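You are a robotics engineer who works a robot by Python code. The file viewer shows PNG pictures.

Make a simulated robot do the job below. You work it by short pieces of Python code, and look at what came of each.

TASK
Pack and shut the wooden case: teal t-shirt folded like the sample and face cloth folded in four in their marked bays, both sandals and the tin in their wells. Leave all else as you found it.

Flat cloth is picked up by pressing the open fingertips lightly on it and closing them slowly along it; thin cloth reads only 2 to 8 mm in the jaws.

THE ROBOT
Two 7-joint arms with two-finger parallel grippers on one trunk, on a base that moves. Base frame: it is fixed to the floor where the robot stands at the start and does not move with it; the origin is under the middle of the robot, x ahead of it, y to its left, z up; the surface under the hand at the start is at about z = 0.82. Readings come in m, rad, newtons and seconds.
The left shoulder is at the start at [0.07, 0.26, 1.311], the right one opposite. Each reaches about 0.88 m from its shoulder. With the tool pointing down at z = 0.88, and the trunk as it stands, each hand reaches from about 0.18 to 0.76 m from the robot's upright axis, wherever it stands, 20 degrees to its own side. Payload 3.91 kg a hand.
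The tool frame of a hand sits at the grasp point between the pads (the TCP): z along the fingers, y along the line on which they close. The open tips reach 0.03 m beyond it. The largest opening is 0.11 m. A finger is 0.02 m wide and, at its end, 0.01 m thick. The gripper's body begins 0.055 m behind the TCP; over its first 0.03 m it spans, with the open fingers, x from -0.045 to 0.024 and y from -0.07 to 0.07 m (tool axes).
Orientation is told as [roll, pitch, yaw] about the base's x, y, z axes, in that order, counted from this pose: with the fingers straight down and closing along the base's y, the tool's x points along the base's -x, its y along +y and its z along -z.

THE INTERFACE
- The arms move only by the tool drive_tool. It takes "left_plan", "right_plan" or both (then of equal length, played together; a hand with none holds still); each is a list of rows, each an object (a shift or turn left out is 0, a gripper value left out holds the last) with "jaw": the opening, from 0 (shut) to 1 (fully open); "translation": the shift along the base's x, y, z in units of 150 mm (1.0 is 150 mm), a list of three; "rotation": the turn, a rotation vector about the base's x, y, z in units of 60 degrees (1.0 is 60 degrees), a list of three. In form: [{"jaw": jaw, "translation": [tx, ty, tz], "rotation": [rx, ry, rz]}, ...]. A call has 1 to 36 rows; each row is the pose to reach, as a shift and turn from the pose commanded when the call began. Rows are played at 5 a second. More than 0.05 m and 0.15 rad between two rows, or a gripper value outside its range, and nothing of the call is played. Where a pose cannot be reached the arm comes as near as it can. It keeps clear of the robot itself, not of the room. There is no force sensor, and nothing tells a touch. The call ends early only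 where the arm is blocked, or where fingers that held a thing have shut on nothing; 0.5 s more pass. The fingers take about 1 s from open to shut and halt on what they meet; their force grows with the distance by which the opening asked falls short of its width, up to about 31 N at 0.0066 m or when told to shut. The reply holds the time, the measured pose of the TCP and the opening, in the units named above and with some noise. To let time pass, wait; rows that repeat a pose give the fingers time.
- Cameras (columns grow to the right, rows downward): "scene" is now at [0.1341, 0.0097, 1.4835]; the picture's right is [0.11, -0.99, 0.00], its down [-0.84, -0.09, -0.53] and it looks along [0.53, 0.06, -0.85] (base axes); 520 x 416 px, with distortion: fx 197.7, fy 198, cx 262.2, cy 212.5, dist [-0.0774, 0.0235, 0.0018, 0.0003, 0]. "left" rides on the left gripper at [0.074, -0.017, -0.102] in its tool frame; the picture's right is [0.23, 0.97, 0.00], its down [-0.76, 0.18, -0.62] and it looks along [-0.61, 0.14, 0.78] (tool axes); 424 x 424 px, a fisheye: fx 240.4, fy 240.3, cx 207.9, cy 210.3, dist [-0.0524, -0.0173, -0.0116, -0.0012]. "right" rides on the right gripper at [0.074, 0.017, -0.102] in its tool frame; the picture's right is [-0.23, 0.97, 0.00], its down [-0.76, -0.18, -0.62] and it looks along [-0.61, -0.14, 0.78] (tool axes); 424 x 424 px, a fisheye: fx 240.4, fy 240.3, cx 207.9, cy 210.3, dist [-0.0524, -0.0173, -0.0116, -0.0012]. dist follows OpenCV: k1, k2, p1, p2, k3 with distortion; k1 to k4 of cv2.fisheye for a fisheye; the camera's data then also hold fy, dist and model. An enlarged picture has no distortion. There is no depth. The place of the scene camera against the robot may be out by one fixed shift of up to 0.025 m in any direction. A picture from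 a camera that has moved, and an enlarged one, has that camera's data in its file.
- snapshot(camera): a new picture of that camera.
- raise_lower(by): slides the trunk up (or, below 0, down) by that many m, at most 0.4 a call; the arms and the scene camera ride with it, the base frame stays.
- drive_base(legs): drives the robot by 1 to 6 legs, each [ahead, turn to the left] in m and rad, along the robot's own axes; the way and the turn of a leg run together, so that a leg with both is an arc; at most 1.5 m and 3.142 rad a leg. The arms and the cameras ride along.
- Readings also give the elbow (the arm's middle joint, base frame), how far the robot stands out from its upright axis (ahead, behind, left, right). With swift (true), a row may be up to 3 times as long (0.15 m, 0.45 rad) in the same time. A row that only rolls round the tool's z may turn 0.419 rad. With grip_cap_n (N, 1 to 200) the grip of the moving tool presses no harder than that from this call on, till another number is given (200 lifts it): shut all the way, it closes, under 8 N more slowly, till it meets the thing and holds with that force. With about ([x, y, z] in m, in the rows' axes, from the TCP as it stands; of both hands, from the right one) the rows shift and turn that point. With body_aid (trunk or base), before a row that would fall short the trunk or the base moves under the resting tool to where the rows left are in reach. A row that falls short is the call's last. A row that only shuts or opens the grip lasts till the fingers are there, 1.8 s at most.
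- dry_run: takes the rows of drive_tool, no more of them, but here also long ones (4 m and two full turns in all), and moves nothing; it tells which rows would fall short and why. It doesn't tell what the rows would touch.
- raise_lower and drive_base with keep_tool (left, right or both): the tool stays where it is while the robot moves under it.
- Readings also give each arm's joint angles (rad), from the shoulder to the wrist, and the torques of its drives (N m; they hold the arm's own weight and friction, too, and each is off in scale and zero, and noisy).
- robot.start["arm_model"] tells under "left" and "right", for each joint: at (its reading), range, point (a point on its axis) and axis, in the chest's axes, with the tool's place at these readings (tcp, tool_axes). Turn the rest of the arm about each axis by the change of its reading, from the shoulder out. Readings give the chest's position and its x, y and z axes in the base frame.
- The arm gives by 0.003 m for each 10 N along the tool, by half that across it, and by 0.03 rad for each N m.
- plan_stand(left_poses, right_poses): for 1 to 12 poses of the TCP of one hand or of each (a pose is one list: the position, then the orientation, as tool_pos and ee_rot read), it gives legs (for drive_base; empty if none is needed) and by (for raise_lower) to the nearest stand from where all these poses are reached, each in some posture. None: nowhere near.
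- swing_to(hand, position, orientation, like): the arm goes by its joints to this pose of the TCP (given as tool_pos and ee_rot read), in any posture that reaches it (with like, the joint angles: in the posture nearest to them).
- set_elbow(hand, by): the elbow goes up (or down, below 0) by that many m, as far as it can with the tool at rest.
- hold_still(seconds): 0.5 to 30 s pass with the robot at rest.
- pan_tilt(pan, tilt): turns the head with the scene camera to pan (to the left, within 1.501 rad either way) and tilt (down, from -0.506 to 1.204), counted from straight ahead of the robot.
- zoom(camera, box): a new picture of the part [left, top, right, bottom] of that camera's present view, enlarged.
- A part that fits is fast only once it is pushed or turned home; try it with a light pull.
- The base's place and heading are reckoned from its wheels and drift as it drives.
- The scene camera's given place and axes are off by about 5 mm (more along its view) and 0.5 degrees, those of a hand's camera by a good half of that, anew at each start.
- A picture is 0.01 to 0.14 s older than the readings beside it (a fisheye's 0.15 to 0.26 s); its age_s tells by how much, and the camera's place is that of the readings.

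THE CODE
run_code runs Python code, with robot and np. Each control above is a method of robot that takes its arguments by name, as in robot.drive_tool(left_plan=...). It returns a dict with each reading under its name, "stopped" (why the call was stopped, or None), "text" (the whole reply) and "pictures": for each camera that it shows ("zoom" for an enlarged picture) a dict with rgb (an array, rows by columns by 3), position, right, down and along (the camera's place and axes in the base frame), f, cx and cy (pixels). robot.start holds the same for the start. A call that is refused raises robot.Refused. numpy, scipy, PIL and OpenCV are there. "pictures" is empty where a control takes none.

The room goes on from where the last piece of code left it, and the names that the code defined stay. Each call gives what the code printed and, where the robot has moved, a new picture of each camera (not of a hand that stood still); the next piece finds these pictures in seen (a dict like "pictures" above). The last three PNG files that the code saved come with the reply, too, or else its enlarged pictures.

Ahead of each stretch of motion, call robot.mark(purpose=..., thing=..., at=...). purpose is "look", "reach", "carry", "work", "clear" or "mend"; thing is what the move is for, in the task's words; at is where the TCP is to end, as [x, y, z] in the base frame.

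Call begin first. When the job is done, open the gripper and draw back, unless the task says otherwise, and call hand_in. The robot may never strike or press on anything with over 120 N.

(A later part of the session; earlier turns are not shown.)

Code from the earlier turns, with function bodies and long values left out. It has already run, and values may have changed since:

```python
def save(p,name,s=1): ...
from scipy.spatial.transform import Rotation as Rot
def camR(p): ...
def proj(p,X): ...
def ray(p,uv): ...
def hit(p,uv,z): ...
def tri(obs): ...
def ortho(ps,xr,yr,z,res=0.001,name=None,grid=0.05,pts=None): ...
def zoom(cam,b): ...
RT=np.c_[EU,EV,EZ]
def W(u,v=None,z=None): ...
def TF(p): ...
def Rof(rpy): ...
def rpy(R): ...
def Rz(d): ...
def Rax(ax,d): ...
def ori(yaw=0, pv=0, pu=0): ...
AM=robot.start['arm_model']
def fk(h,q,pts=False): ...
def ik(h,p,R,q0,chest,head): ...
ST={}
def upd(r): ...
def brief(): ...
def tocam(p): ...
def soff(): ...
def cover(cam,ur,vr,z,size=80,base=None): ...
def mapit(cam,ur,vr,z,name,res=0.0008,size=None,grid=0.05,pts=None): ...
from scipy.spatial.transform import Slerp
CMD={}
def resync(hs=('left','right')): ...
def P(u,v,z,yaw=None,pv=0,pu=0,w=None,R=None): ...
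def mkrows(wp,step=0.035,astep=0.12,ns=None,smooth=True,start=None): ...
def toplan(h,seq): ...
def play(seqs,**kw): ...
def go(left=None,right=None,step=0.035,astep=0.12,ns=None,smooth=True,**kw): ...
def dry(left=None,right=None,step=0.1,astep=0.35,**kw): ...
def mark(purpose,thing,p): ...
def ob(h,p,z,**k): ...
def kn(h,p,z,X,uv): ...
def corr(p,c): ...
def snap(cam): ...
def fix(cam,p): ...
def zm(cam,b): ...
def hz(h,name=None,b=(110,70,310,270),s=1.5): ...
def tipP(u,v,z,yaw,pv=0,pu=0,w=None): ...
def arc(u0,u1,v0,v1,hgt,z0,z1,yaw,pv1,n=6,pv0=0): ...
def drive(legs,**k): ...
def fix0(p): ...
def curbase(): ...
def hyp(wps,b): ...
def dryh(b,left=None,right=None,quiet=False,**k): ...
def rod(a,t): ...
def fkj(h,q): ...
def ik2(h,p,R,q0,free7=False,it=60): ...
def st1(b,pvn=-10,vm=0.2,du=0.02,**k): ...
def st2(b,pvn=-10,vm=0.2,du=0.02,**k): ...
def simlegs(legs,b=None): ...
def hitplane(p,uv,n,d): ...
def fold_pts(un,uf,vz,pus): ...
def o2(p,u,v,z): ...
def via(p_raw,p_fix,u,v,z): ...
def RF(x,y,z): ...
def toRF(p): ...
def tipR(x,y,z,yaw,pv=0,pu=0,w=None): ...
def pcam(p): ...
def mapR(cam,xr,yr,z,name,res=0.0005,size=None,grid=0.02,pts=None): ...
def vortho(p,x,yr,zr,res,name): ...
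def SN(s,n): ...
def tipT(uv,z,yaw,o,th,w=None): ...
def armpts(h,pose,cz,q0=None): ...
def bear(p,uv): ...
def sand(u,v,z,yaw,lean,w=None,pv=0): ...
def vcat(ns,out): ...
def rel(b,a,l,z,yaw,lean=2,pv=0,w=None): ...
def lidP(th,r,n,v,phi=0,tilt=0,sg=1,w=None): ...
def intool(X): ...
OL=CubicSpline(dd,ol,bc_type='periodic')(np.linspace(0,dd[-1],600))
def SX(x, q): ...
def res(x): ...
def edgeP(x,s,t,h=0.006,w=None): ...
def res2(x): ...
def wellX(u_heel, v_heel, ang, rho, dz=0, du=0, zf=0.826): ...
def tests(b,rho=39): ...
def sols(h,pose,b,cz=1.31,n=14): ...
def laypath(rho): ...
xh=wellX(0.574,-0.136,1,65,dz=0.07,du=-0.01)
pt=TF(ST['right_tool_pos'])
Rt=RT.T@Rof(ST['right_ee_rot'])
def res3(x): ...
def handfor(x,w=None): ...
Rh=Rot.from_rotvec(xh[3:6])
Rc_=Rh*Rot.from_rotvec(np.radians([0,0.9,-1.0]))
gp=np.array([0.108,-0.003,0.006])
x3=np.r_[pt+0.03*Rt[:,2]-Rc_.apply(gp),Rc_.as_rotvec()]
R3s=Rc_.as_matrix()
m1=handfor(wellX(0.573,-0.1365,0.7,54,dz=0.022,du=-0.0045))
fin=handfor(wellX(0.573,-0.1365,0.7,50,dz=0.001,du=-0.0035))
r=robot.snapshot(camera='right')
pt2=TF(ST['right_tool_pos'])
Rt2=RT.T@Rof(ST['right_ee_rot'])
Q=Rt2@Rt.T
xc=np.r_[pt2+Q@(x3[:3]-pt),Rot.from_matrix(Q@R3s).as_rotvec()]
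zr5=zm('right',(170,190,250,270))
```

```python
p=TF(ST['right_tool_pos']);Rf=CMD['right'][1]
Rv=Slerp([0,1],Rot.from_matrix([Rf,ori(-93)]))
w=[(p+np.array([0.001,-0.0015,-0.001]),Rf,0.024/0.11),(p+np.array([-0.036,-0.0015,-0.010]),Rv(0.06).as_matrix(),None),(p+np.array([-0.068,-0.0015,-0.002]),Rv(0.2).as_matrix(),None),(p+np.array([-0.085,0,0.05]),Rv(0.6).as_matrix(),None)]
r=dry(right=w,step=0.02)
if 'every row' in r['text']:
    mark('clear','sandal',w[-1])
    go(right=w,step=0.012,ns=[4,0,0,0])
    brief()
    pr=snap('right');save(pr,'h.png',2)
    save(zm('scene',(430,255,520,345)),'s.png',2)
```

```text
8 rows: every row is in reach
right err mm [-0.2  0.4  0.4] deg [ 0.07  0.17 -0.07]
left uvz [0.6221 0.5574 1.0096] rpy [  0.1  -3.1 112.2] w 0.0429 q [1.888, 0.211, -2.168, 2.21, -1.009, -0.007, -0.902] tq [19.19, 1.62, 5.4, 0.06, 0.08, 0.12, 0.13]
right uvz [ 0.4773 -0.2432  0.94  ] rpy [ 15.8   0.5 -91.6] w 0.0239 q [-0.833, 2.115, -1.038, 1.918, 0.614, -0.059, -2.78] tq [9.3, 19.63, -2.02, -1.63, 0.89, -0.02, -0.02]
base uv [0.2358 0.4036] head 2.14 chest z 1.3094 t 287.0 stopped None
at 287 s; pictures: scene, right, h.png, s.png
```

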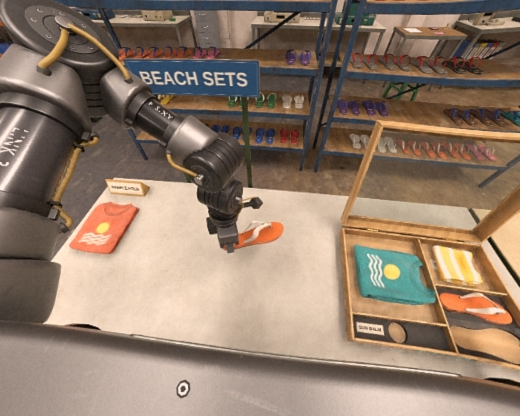

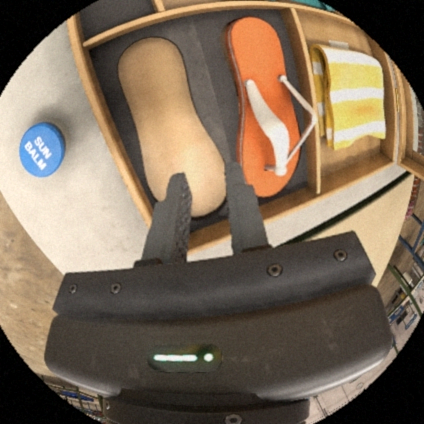

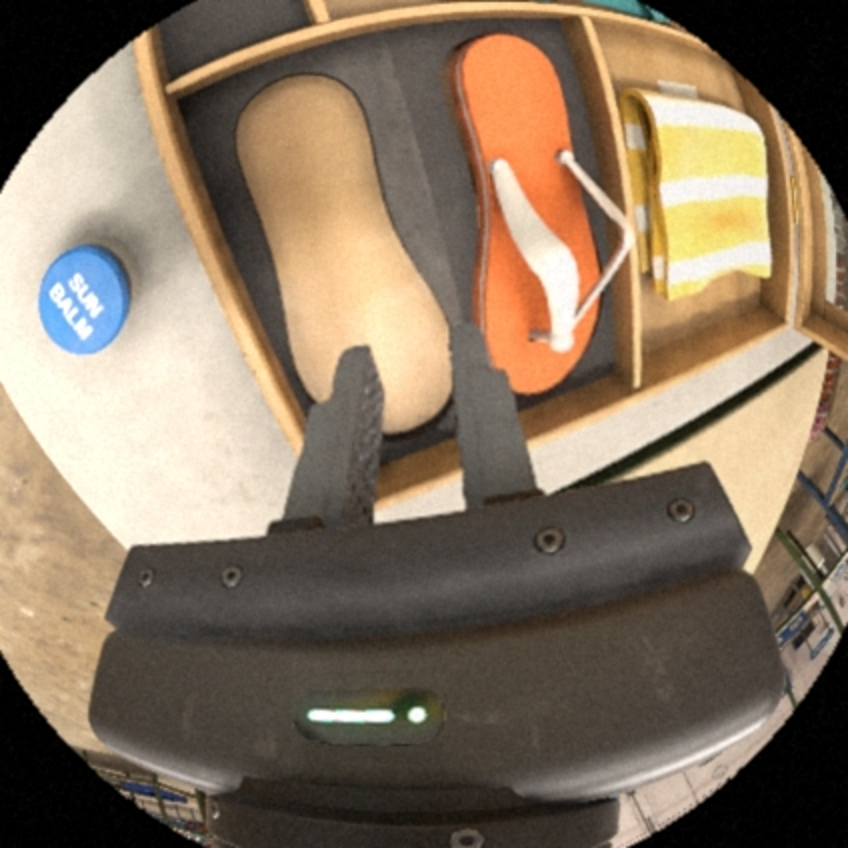

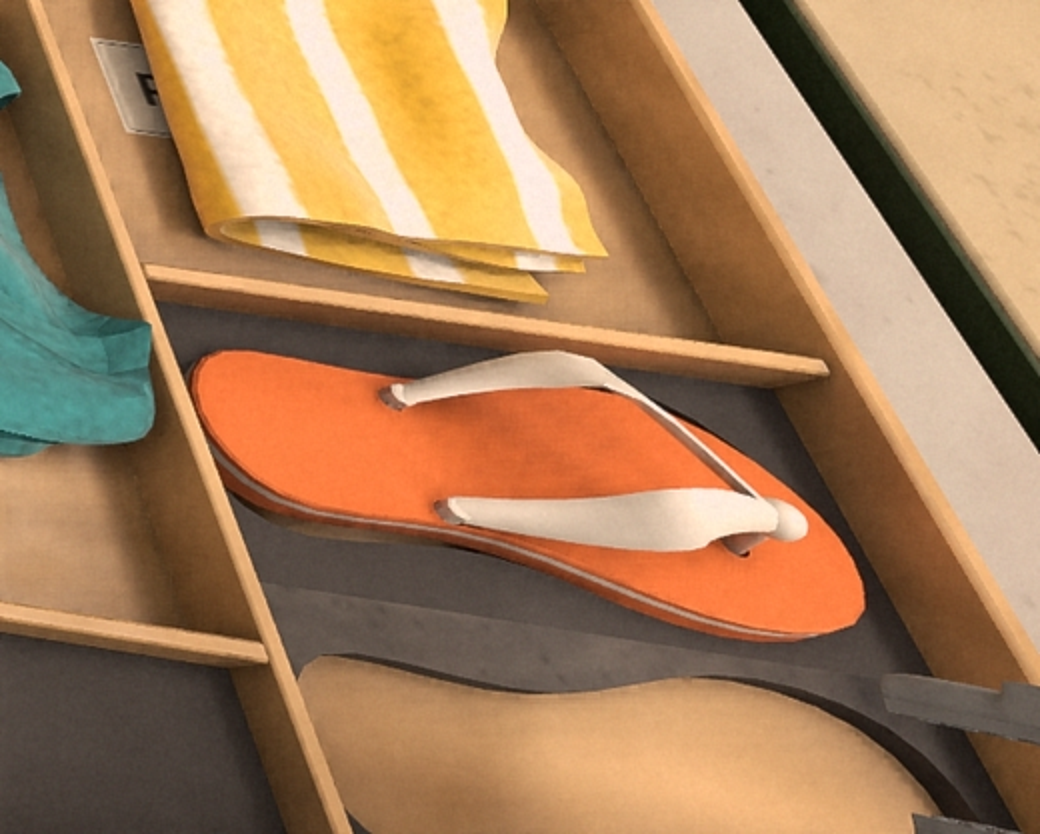

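```python
zs=zm('scene',(435,280,520,335));save(zs,'s.png',2)
zr=zm('right',(205,25,335,205));save(zr,'h.png',2)
print(zs['rgb'].shape,zr['rgb'].shape)
```

```text
(417, 520, 3) (424, 424, 3)
at 287 s; pictures: s.png, h.png
```

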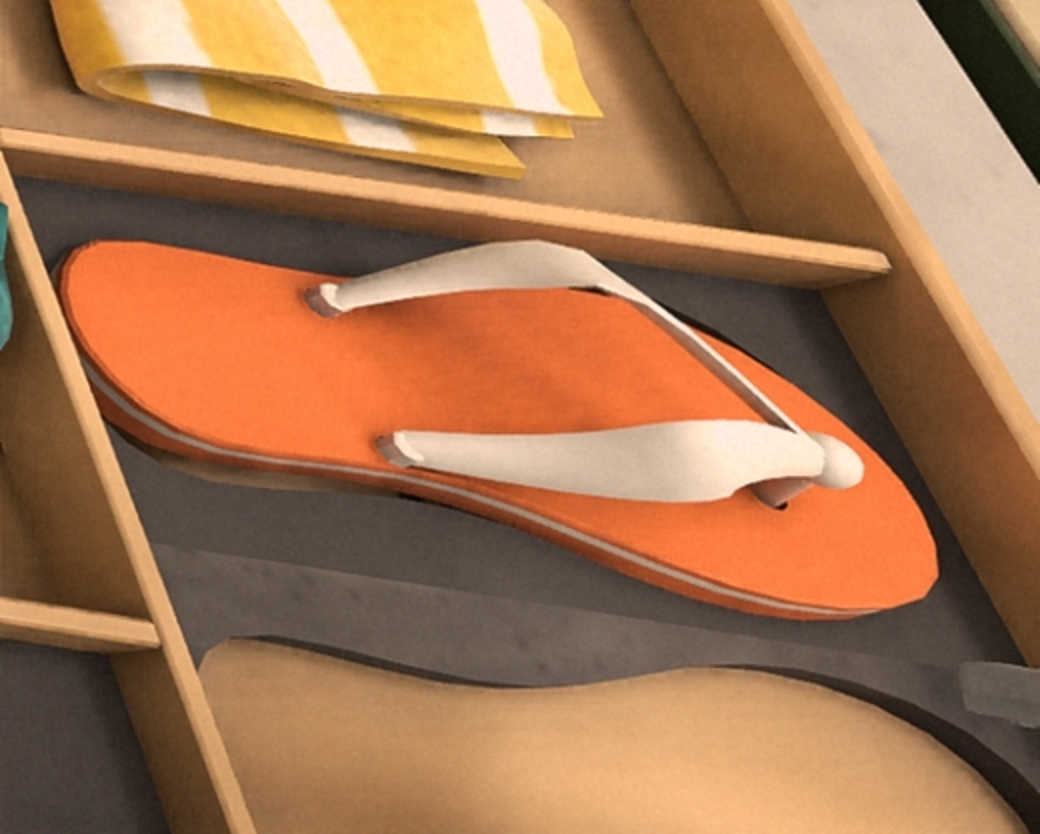

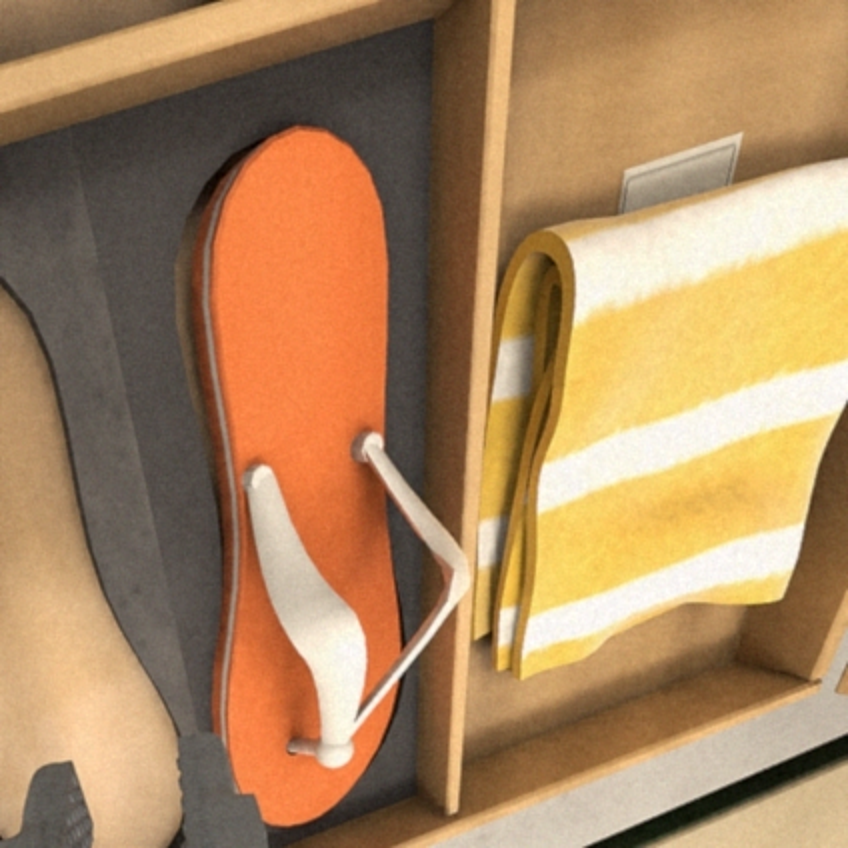

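```python
for nm,a,b in (('lat anchor',(331,297),(371,444)),('med anchor',(408,447),(259,478)),('knob',(836,461),(335,752)),('post hole',(780,505),(292,746)),('divider end top',(887,265),(452,808)),('foam corner',(818,292),(418,797)),('cloth corner',(522,174),(474,640))):
    X,e=tri([(zs,np.array(a)/2),(zr,np.array(b)/2)]);print(nm,X,np.round(e,4))
ortho([zr],(0.50,0.65),(-0.36,-0.11),0.846,0.00025,'o1.png',0.02,None)
ortho([zs],(0.50,0.65),(-0.36,-0.11),0.846,0.00025,'o2.png',0.02,None)
print(zr['position'],zs['position'])
```

```text
lat anchor [ 0.5936 -0.2022  0.8467] [0.0019 0.0019]
med anchor [ 0.5553 -0.1997  0.8524] [0.002 0.002]
knob [ 0.5609 -0.2825  0.8741] [0.002 0.002]
post hole [ 0.5547 -0.2869  0.853 ] [0.0013 0.0013]
divider end top [ 0.6196 -0.342   0.8578] [0.0022 0.0022]
foam corner [ 0.6186 -0.3475  0.8352] [0.001 0.001]
cloth corner [ 0.6404 -0.2814  0.8368] [0.0009 0.0009]
[ 0.4697 -0.1655  1.0441] [0.3755 0.424  1.504 ]
at 287 s; pictures: o1.png, o2.png
```

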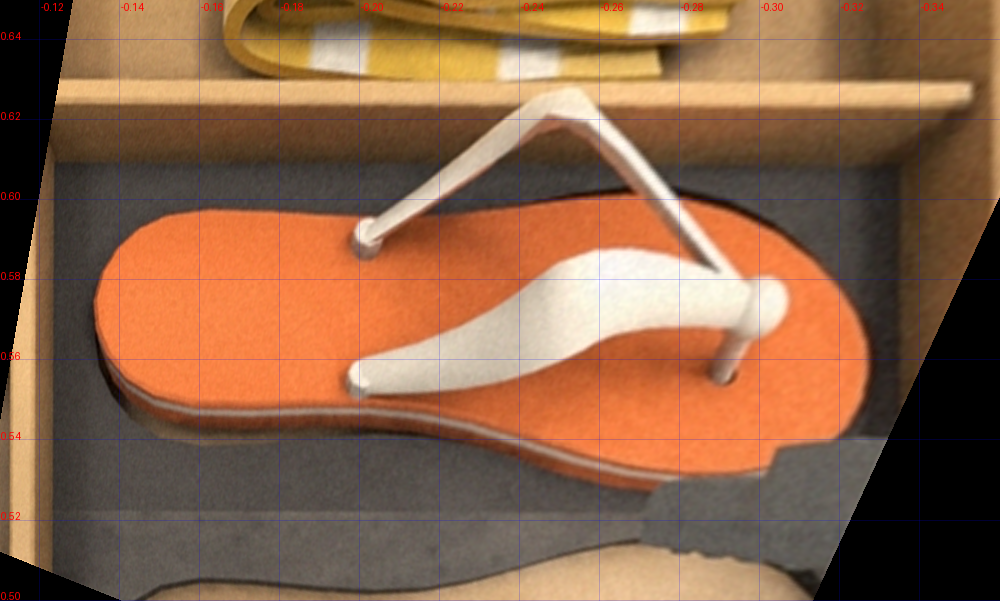

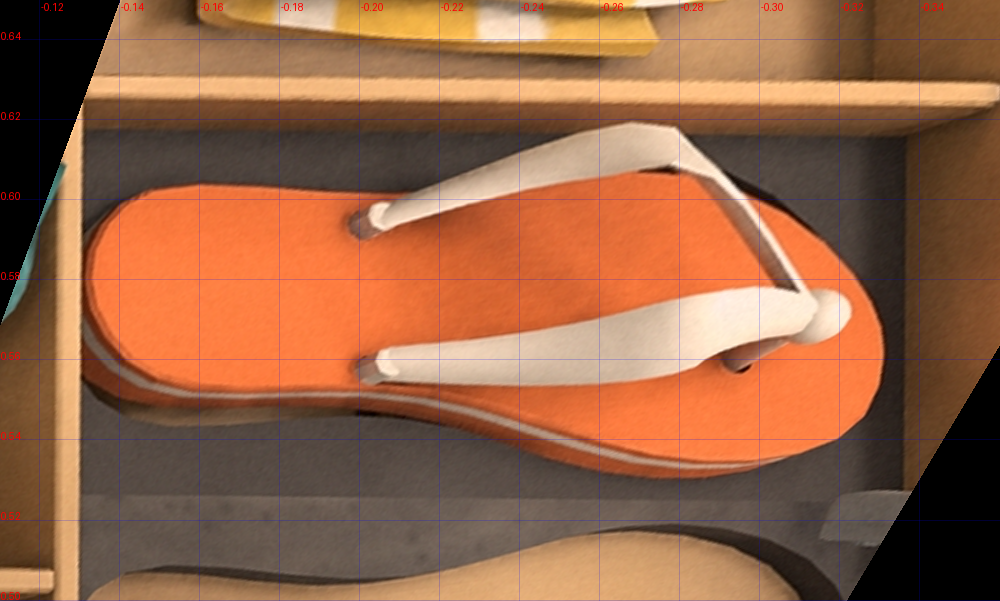

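```python
w=[tipP(0.492,-0.275,0.862,-95,pv=-5),tipP(0.497,-0.278,0.8405,-95,pv=-3),tipP(0.5135,-0.278,0.8405,-95,pv=-3)]
r=dry(right=w,step=0.03)
if 'every row' in r['text']:
    mark('work','sandal',w[-1])
    go(right=w,step=0.02,ns=[3,3,5])
    brief()
    zs=zm('scene',(435,280,520,335));save(zs,'s.png',2)
    zr=zm('right',(170,20,370,220));save(zr,'h.png',2)
```

```text
4 rows: every row is in reach
right err mm [-0.6  0.1  0.3] deg [0.15 0.17 0.07]
left uvz [0.622  0.5572 1.0098] rpy [  0.1  -3.1 112.2] w 0.0429 q [1.888, 0.211, -2.168, 2.21, -1.009, -0.007, -0.902] tq [19.09, 1.08, 5.44, 0.3, 0.04, 0.03, 0.1]
right uvz [ 0.5114 -0.2779  0.8708] rpy [  2.8   0.4 -94.9] w 0.0239 q [-0.953, 1.941, -0.485, 1.6, -0.051, 0.166, -2.698] tq [10.89, 19.12, 1.38, -2.71, 0.26, -0.03, 0.02]
base uv [0.2358 0.4036] head 2.14 chest z 1.3095 t 289.6 stopped None
at 290 s; pictures: scene, right, s.png, h.png
```

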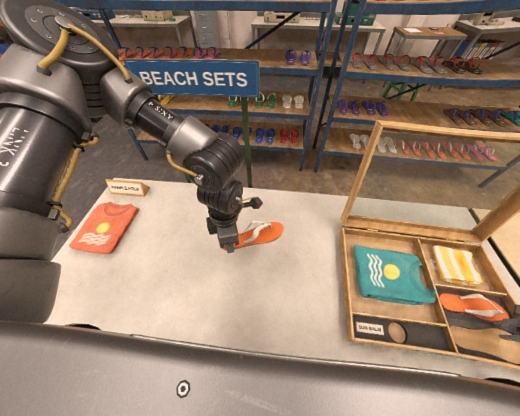

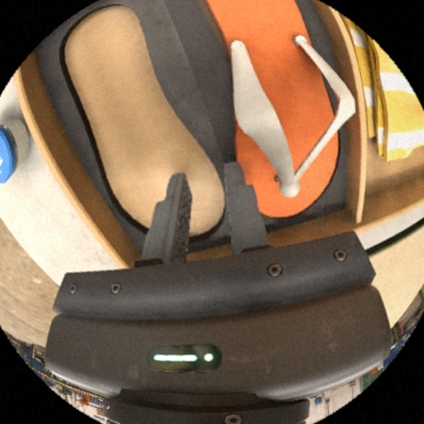

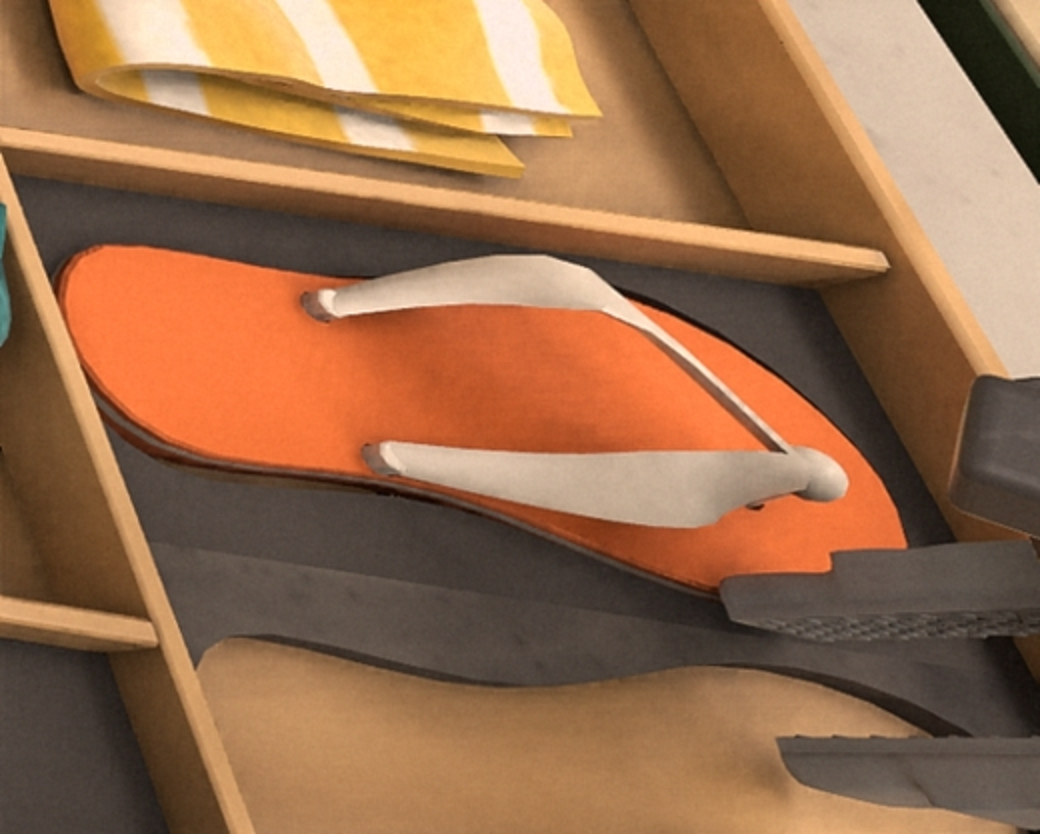

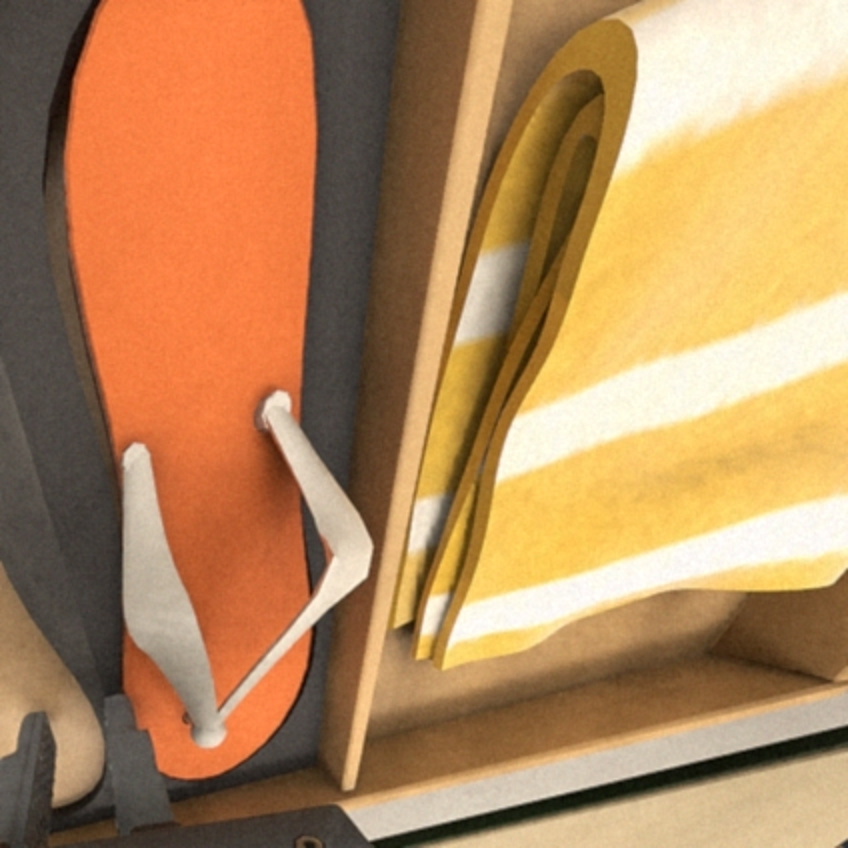

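```python
brief()
for nm,a,b in (('lat anchor',(327,302),(277,408)),('med anchor',(391,458),(137,458)),('knob',(820,474),(208,732)),('divider end top',(887,265),(348,786)),('foam corner',(818,292),(316,762))):
    X,e=tri([(zs,np.array(a)/2),(zr,np.array(b)/2)]);print(nm,X,np.round(e,4))
print(seen.keys())
# tin from the earlier hand picture (taken at the end of the withdrawal) and the present one
pr2=snap('right')
ortho([pr],(0.29,0.43),(-0.26,-0.12),0.84,0.0002,'o1.png',0.02,None)
ortho([pr2],(0.29,0.43),(-0.26,-0.12),0.84,0.0002,'o2.png',0.02,None)
print(pr['position'],pr2['position'])
```

```text
left uvz [0.622  0.5572 1.0098] rpy [  0.1  -3.1 112.2] w 0.0429 q [1.888, 0.211, -2.168, 2.21, -1.009, -0.007, -0.902] tq [19.09, 1.08, 5.44, 0.3, 0.04, 0.03, 0.1]
right uvz [ 0.5114 -0.2779  0.8708] rpy [  2.8   0.4 -94.9] w 0.0239 q [-0.953, 1.941, -0.485, 1.6, -0.051, 0.166, -2.698] tq [10.89, 19.12, 1.38, -2.71, 0.26, -0.03, 0.02]
base uv [0.2358 0.4036] head 2.14 chest z 1.3095 t 289.6 stopped None
lat anchor [ 0.5929 -0.2026  0.846 ] [0.0011 0.0011]
med anchor [ 0.555  -0.2009  0.8468] [0.0004 0.0004]
knob [ 0.5561 -0.2708  0.8817] [0.0005 0.0005]
divider end top [ 0.6199 -0.3413  0.8585] [0.0023 0.0023]
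foam corner [ 0.6149 -0.3368  0.8431] [0.0023 0.0023]
dict_keys(['scene', 'right', 'left'])
[ 0.4697 -0.1655  1.0441] [ 0.5316 -0.202   0.9743]
at 290 s; pictures: o1.png, o2.png
```

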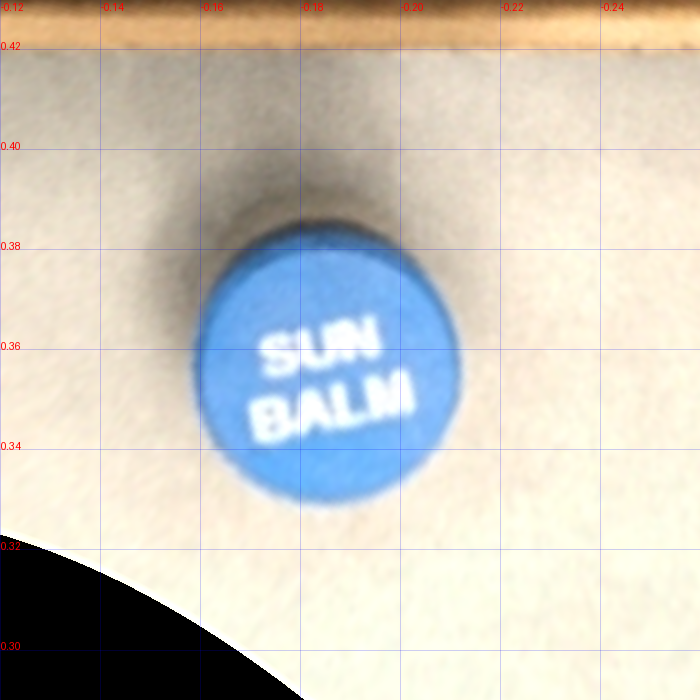

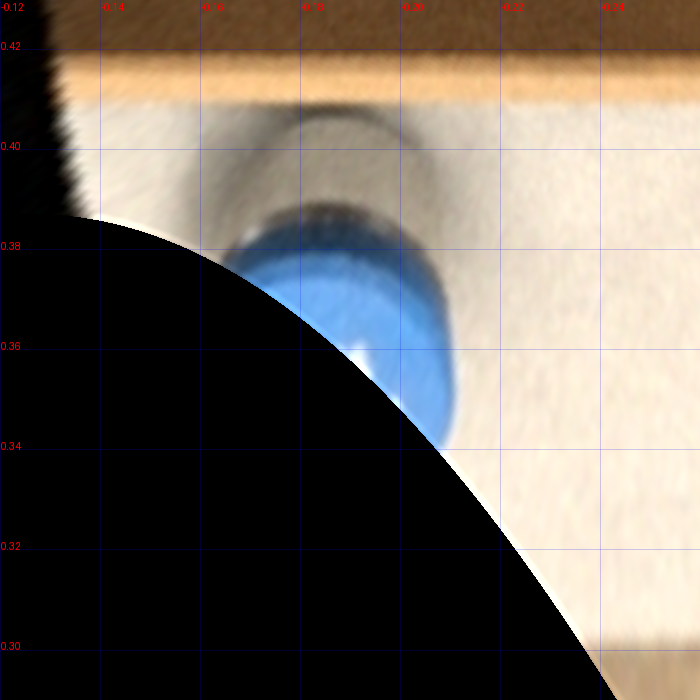

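```python
HU,HZ=0.801,0.864
tw=[tipP(0.50,-0.272,0.885,-100,w=0.03),tipP(0.42,-0.225,0.905,-150,w=0.07),tipP(0.359,-0.185,0.875,-180,w=0.075),tipP(0.359,-0.185,0.833,-180),tipP(0.359,-0.185,0.90,-180)]
b0=curbase()
carry=rel(b0,0.30,-0.38,0.93,-140,0)
dry(right=tw+[carry])
def test2(b):
    Lw=hyp([sand(0.482,-0.165,0.93,-270,3),sand(0.482,-0.165,0.835,-270,3),sand(0.482,-0.165,0.93,-270,3)],b)
    s=mkrows({'left':Lw,'right':[tw[0]]*3},0.1,0.35,None,False)
    print(b,'sandal:',robot.dry_run(left_plan=toplan('left',s['left']))['text'].split('\n')[0][:120])
    Rw=tw+[carry]+hyp([tipP(0.466,0.02,0.92,-180),tipP(0.466,0.02,0.84,-180)],b)
    s=mkrows({'right':Rw,'left':[rel(b0,0.38,0.35,1.0,-220)]*len(Rw)},0.1,0.35,None,False)
    print('   tin:',len(s['right']),robot.dry_run(**{h+'_plan':toplan(h,q) for h,q in s.items()})['text'].split('\n')[0][:120])
    for phi in (0,):
        seq=[sand(0.482,-0.165,0.93,-270,3),sand(0.62,0.2,1.0,-200,-0),lidP(106,0.33,0.02,0.22,phi,0,-1)]+[lidP(t,0.33,0.02,0.15,phi,tl,-1) for t,tl in((106,0),(85,0),(60,0),(40,0),(20,10),(3,30))]
        s=mkrows({'left':hyp(seq,b)},0.14,0.4,None,False)
        print('   lid:',len(s['left']),robot.dry_run(left_plan=toplan('left',s['left']))['text'].split('\n')[0][:150])
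for b in [(0.12,0.33,-52),(0.10,0.28,-45),(0.12,0.20,-38),(0.144,0.05,-20)]: test2(b)
```

```text
11 rows: every row is in reach
(0.12, 0.33, -52) sandal: left hand would fall short: row 4 (row 4: joint 2, 3 at its end (1 is at the shoulder); short by 0.057 m and 0.0 rad; an
   tin: 19 every row is in reach
   lid: 19 left hand would fall short: row 16, 17, 18, 19 (row 16: joint 7 at its end (1 is at the shoulder); short by 0.055 m and 0.175 rad; another posture of 
(0.1, 0.28, -45) sandal: left hand would fall short: row 4, 5 (row 4: joint 2 at its end (1 is at the shoulder); short by 0.067 m and 0.0 rad; an
   tin: 19 every row is in reach
   lid: 19 left hand would fall short: row 16, 17, 18, 19 (row 16: joint 7 at its end (1 is at the shoulder); short by 0.036 m and 0.105 rad; another posture of 
(0.12, 0.2, -38) sandal: every row is in reach
   tin: 19 every row is in reach
   lid: 19 left hand would fall short: row 16, 17, 18, 19 (row 16: joint 7 at its end (1 is at the shoulder); short by 0.037 m and 0.122 rad; another posture of 
(0.144, 0.05, -20) sandal: every row is in reach
   tin: 19 every row is in reach
   lid: 19 left hand would fall short: row 16, 17, 18, 19 (row 16: joint 7 at its end (1 is at the shoulder); short by 0.018 m and 0.052 rad; another posture of
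at 290 s; pictures: scene
```

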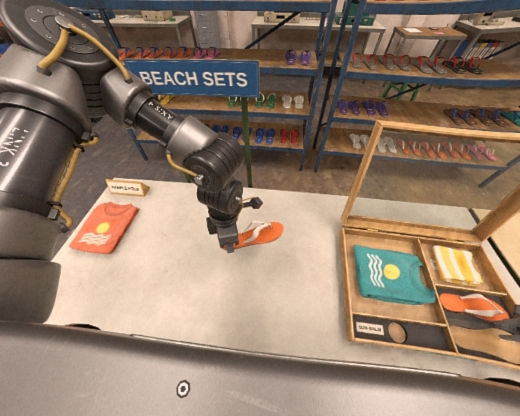

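```python
def trace(h,seq,b,cz=1.31,q0=None,show=True):
    ch=np.array([b[0],b[1],cz]);Rc=RT@Rz(b[2]);q=np.array(q0 if q0 is not None else ST[h+'_joint angles']);o=[]
    for p in seq:
        q,e,Ps=ik2(h,Rz(b[2]).T@(p[0]-ch),Rc.T@p[1],q,free7=True,it=120);o.append(q)
        if show: print('   ',np.round(q,2),round(e,4),np.round((Ps@Rz(b[2]).T+ch)[3],2))
    return o
print(np.round(AM['left']['range'],2).tolist())
for b in [(0.12,0.20,-38),(0.144,0.05,-20)]:
  for sg in (1,):
    print(b,sg)
    seq=[lidP(106,0.33,0.02,0.22,0,0,sg)]+[lidP(t,0.33,0.02,0.15,0,tl,sg) for t,tl in((106,0),(85,0),(60,0),(40,0),(20,10),(3,30))]
    trace('left',seq,b,q0=[1.6,0.6,-2.0,1.3,-0.3,0.5,-1.5])
    for via in ([sand(0.482,-0.165,0.93,-270,3),sand(0.58,0.15,1.0,-230,0),tipP(0.74,0.28,1.12,-250,pu=-50)],):
        s=mkrows({'left':hyp(via+seq,b)},0.14,0.4,None,False)
        print('   lid:',len(s['left']),robot.dry_run(left_plan=toplan('left',s['left']))['text'].split('\n')[0][:150])
```

```text
[[-1.15, 2.97], [-0.4, 2.57], [-2.57, 2.57], [0.03, 2.51], [-1.47, 1.47], [-2.01, 2.01], [-3.0, 3.0]]
(0.12, 0.2, -38) 1
    [ 1.47  1.22 -2.19  1.08  1.03  0.89 -3.97] 0.0001 [0.67 0.54 1.28]
    [ 1.56  1.12 -2.28  1.14  0.94  0.75 -4.06] 0.0 [0.69 0.51 1.29]
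    [ 1.99  1.38 -2.54  1.81  0.54  0.52 -4.86] 0.0001 [0.63 0.59 1.32]
    [ 1.87  1.54 -2.55  2.27  0.43  0.28 -5.66] 0.0002 [0.59 0.64 1.29]
    [ 1.34  1.36 -2.54  2.4   0.8   0.21 -6.42] 0.0 [0.63 0.6  1.26]
    [ 1.05  1.17 -2.54  2.35  0.88  0.12 -6.96] 0.0001 [0.65 0.55 1.21]
    [ 0.97  1.02 -2.52  2.34  0.85 -0.3  -7.3 ] 0.0 [0.65 0.51 1.17]
   lid: 24 left hand would fall short: row 15, 20 (row 15: joint 3, 6 at its end (1 is at the shoulder); short by 0.016 m and 4.014 rad; another posture of the a
(0.144, 0.05, -20) 1
    [ 1.47  0.68 -1.78  0.24 -1.14  1.82  0.56] 0.0001 [0.66 0.37 1.27]
    [ 1.47  0.55 -1.7   0.17 -1.35  1.74  0.38] 0.0 [0.67 0.32 1.27]
    [ 0.62  0.8   0.03  1.5  -1.31  0.59  0.67] 0.0003 [0.56 0.47 1.12]
    [ 0.1   0.74  0.38  2.08 -1.16  0.53  0.47] 0.0002 [0.44 0.5  1.04]
    [-0.25  0.63  0.48  2.25 -1.13  0.53 -0.05] 0.0001 [0.33 0.51 1.01]
    [-0.42  0.61  0.37  2.22 -1.21  0.42 -0.68] 0.0002 [0.29 0.52 1.02]
    [-0.45  0.61  0.24  2.25 -1.25 -0.   -1.02] 0.0 [0.27 0.52 1.02]
   lid: 24 left hand would fall short: row 16, 18 (row 16: joint 6 at its end (1 is at the shoulder); short by 0.022 m and 5.585 rad; another posture of the arm
at 290 s; pictures: scene
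```

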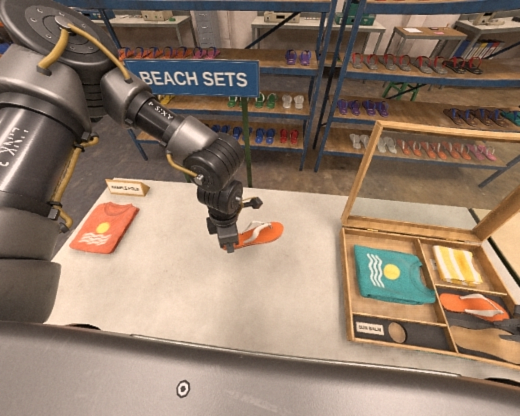

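```python
for b in [(0.12,0.20,-38),(0.14,0.18,-38),(0.10,0.22,-42),(0.13,0.12,-30)]:
    seq=[lidP(106,0.33,0.02,0.22,0,0,1)]+[lidP(t,0.33,0.02,0.15,0,tl,1) for t,tl in((106,0),(85,0),(60,0),(40,0),(20,10),(3,30))]+[lidP(2,0.33,0.02,0.21,0,35,1)]
    via=[sand(0.482,-0.165,0.93,-270,3),sand(0.482,-0.165,0.835,-270,3),sand(0.482,-0.165,0.93,-270,3),sand(0.55,0.12,1.0,-180,0),tipP(0.72,0.26,1.10,-90,pu=-45)]
    s=mkrows({'left':hyp(via+seq,b)},0.14,0.4,None,False)
    print(b,len(s['left']),robot.dry_run(left_plan=toplan('left',s['left']))['text'].split('\n')[0][:190])
```

```text
(0.12, 0.2, -38) 25 left hand would fall short: row 13, 14, 15, 16, 17, 18, 19, 20 (row 13: joint 7 at its end (1 is at the shoulder); short by 0.013 m and 1.501 rad; another posture of the arm reaches the last
(0.14, 0.18, -38) 25 left hand would fall short: row 13, 14, 15, 16, 17, 18, 19, 20 (row 13: joint 3, 4 at its end (1 is at the shoulder); short by 0.014 m and 1.85 rad; another posture of the arm reaches the la
(0.1, 0.22, -42) 25 left hand would fall short: row 12, 13, 14, 15, 16, 17, 18, 19, 20 (row 12: joint 4, 7 at its end (1 is at the shoulder); short by 0.014 m and 1.658 rad; another posture of the arm reaches t
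(0.13, 0.12, -30) 25 left hand would fall short: row 13, 14, 15, 16, 17, 18, 19 (row 13: joint 7 at its end (1 is at the shoulder); short by 0.014 m and 1.676 rad; another posture of the arm reaches the last pos
at 290 s; pictures: scene
```

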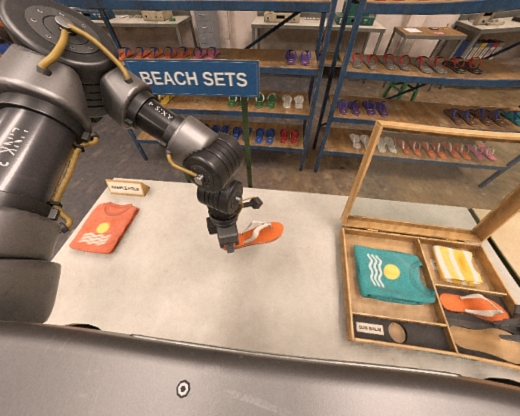

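```python
b=(0.12,0.20,-38)
seq=[lidP(106,0.33,0.02,0.22,0,0,1)]+[lidP(t,0.33,0.02,0.15,0,tl,1) for t,tl in((106,0),(85,0),(60,0),(40,0),(20,10),(3,30))]+[lidP(2,0.33,0.02,0.21,0,35,1)]
via=[sand(0.482,-0.165,0.93,-270,3),sand(0.55,0.12,1.0,-180,0),tipP(0.72,0.26,1.10,-90,pu=-45)]
trace('left',via+seq[:2],b)
for via in ([sand(0.482,-0.165,0.93,-270,3),sand(0.60,0.10,1.0,-200,0),tipP(0.80,0.25,1.10,-125,pu=-45)],[sand(0.482,-0.165,0.93,-270,3),sand(0.65,0.15,1.0,-180,0),tipP(0.84,0.27,1.12,-110,pu=-50)]):
  for phi in (0,20):
    seq=[lidP(106,0.33,0.02,0.22,phi,0,1)]+[lidP(t,0.33,0.02,0.15,phi,tl,1) for t,tl in((106,0),(85,0),(60,0),(40,0),(20,10),(3,30))]+[lidP(2,0.33,0.02,0.21,phi,35,1)]
    s=mkrows({'left':hyp(via+seq,b)},0.1,0.3,None,False)
    print(phi,len(s['left']),robot.dry_run(left_plan=toplan('left',s['left']))['text'].split('\n')[0][:190])
```

```text
[ 1.69 -0.32 -2.18  1.19 -1.04  0.36 -0.92] 0.0001 [0.52 0.03 1.33]
    [ 1.78  0.52 -1.93  2.33 -1.26 -0.04  0.86] 0.0001 [0.7  0.28 1.37]
    [ 1.86  1.65 -1.82  2.11 -0.88  0.31  1.25] 0.0 [0.57 0.66 1.3 ]
    [ 1.31  1.29 -1.82  1.18  0.66  0.97  2.06] 0.0001 [0.65 0.56 1.27]
    [ 1.39  1.19 -1.88  1.22  0.58  0.84  1.99] 0.0 [0.67 0.53 1.27]
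0 29 left hand would fall short: row 15, 16, 17, 18, 19, 20, 21, 22 (row 15: joint 3, 7 at its end (1 is at the shoulder); short by 0.011 m and 1.99 rad; another posture of the arm reaches the la
20 29 left hand would fall short: row 15, 16, 17, 18, 19, 20, 21, 22, 23, 24, 25, 26, 27, 28, 29 (row 15: joint 3, 7 at its end (1 is at the shoulder); short by 0.012 m and 2.025 rad; another post
0 30 left hand would fall short: row 15, 16, 17, 18, 19, 20, 21, 22, 23 (row 15: joint 3, 7 at its end (1 is at the shoulder); short by 0.008 m and 2.042 rad; another posture of the arm reaches t
20 29 left hand would fall short: row 15, 16, 17, 18, 19, 20, 21, 22, 23, 24, 25, 26, 27, 28, 29 (row 15: joint 3, 7 at its end (1 is at the shoulder); short by 0.011 m and 2.042 rad; another post
at 290 s; pictures: scene
```

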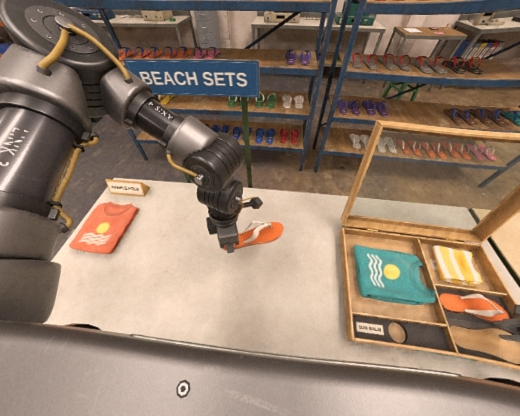

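```python
mark('reach','tin',tipP(0.359,-0.185,0.833,-180))
go(right=[tipP(0.503,-0.276,0.875,-97,pv=-2,w=0.026),tipP(0.43,-0.23,0.90,-140,w=0.065),tipP(0.359,-0.185,0.872,-180,w=0.075)],step=0.03,ns=[2,0,0])
brief()
zt=zm('right',(140,70,280,210));save(zt,'h.png',2)
ortho([zt],(0.31,0.41),(-0.235,-0.135),0.847,0.00015,'o1.png',0.01,None)
save(zm('scene',(435,275,520,345)),'s.png',2)
```

```text
right err mm [-0.1  0.6  0.3] deg [-0.11 -0.11 -0.19]
left uvz [0.6217 0.5572 1.0098] rpy [  0.1  -3.1 112.2] w 0.0429 q [1.887, 0.211, -2.169, 2.208, -1.009, -0.007, -0.902] tq [19.97, 0.85, 5.05, 0.0, -0.02, -0.03, 0.12]
right uvz [ 0.3589 -0.1844  0.9023] rpy [  0.1   0.1 179.8] w 0.0747 q [-0.447, 1.93, -1.201, 2.11, 0.101, -0.218, -1.422] tq [3.59, 25.47, -0.68, 0.14, 0.28, 0.01, -0.04]
base uv [0.2359 0.4036] head 2.14 chest z 1.3099 t 293.0 stopped None
at 293 s; pictures: scene, right, h.png, o1.png, s.png
```

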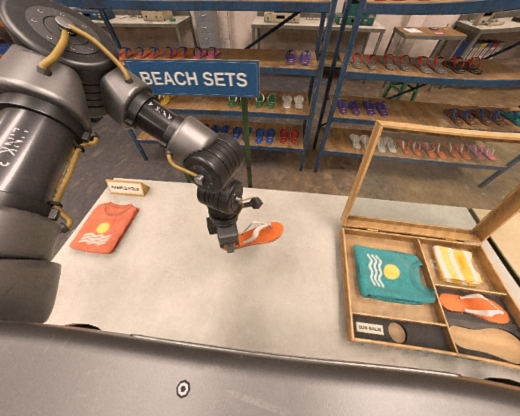

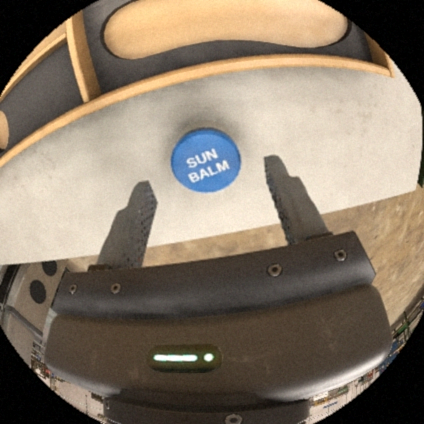

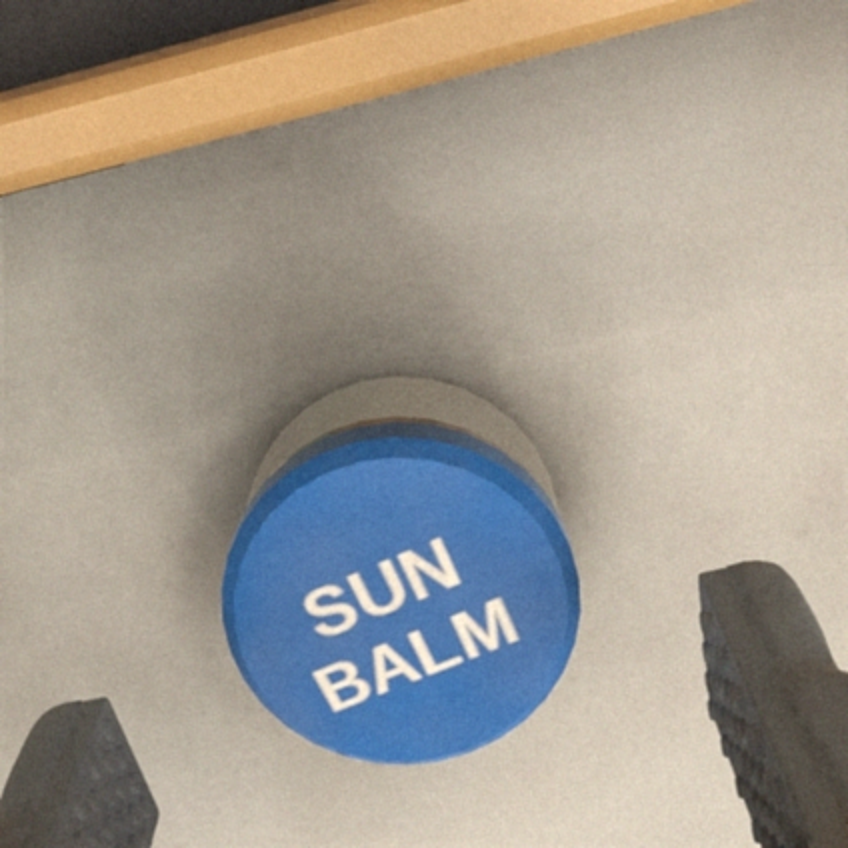

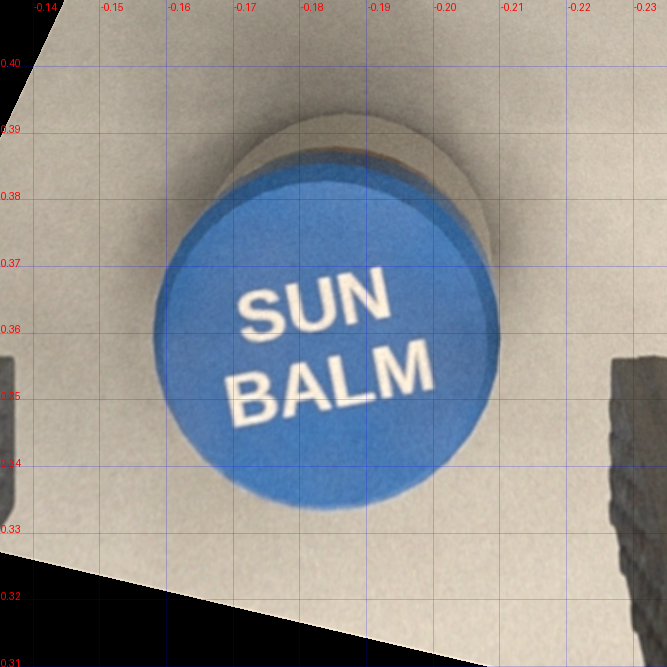

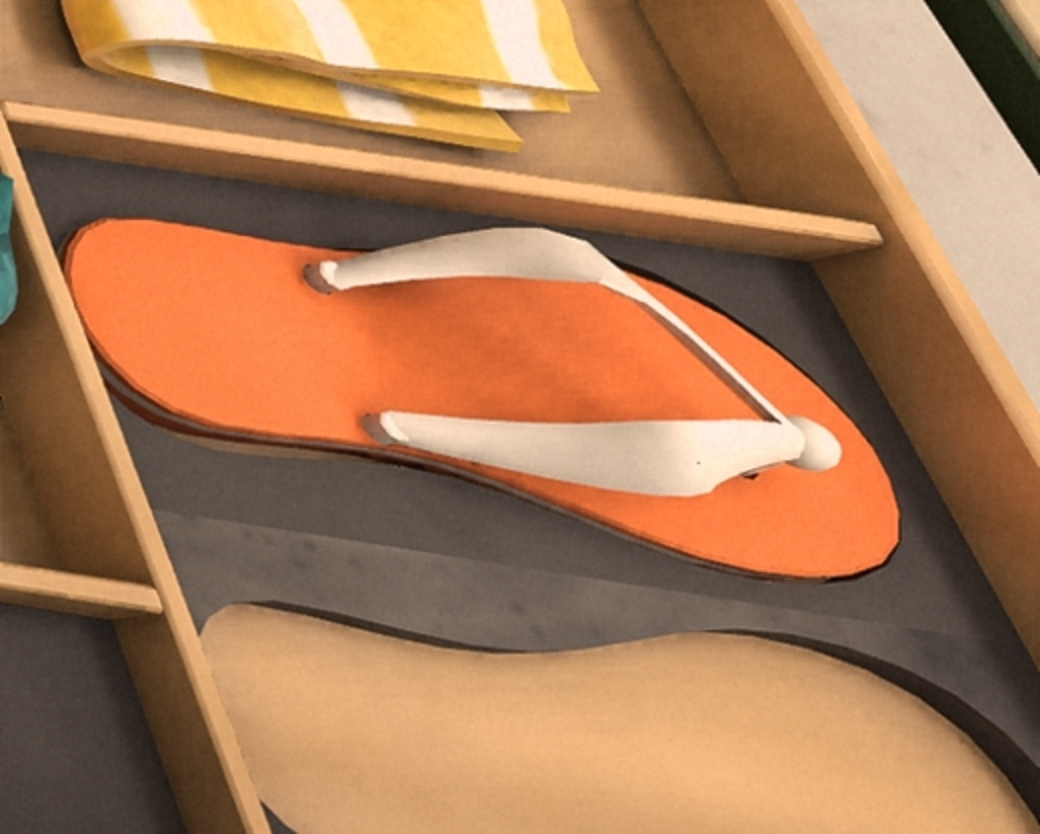

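```python
g=tipP(0.359,-0.184,0.833,-180,w=0.066)
go(right=[g],step=0.012,ns=[4])
go(right=[(g[0],g[1],0.0)],ns=[1],grip_cap_n=16);print(ST['right_width'])
mark('carry','tin',tipP(0.466,0.02,0.842,-180))
b0=curbase()
carry=rel(b0,0.27,-0.40,0.92,-150,0)
go(right=[tipP(0.359,-0.184,0.87,-180),tipP(0.40,-0.13,0.915,-170),carry],step=0.03,ns=[3,0,0])
brief()
hz('right','h.png',(120,80,300,260),2)
save(zm('scene',(340,240,520,384)),'s.png',2)
```

```text
right err mm [-0.5  0.6  0.2] deg [-0.   -0.11 -0.08]
right err mm [-0.1  1.   0.6] deg [ 0.    0.   -0.08]
0.0505
right err mm [0.4 0.6 0.2] deg [ 0.36 -0.04  0.09]
left uvz [0.6217 0.5571 1.0099] rpy [  0.1  -3.1 112.2] w 0.0429 q [1.887, 0.211, -2.169, 2.208, -1.009, -0.007, -0.902] tq [19.44, 0.93, 5.05, 0.15, 0.03, 0.03, 0.08]
right uvz [0.5226 0.0149 0.9502] rpy [  -0.3    0.2 -147.7] w 0.0503 q [-1.051, 2.34, -0.014, 2.456, -0.393, -0.473, -1.073] tq [18.48, 8.11, 2.82, 2.6, 0.21, -0.05, -0.02]
base uv [0.2359 0.4036] head 2.14 chest z 1.3099 t 299.3 stopped None
at 299 s; pictures: scene, right, h.png, s.png
```

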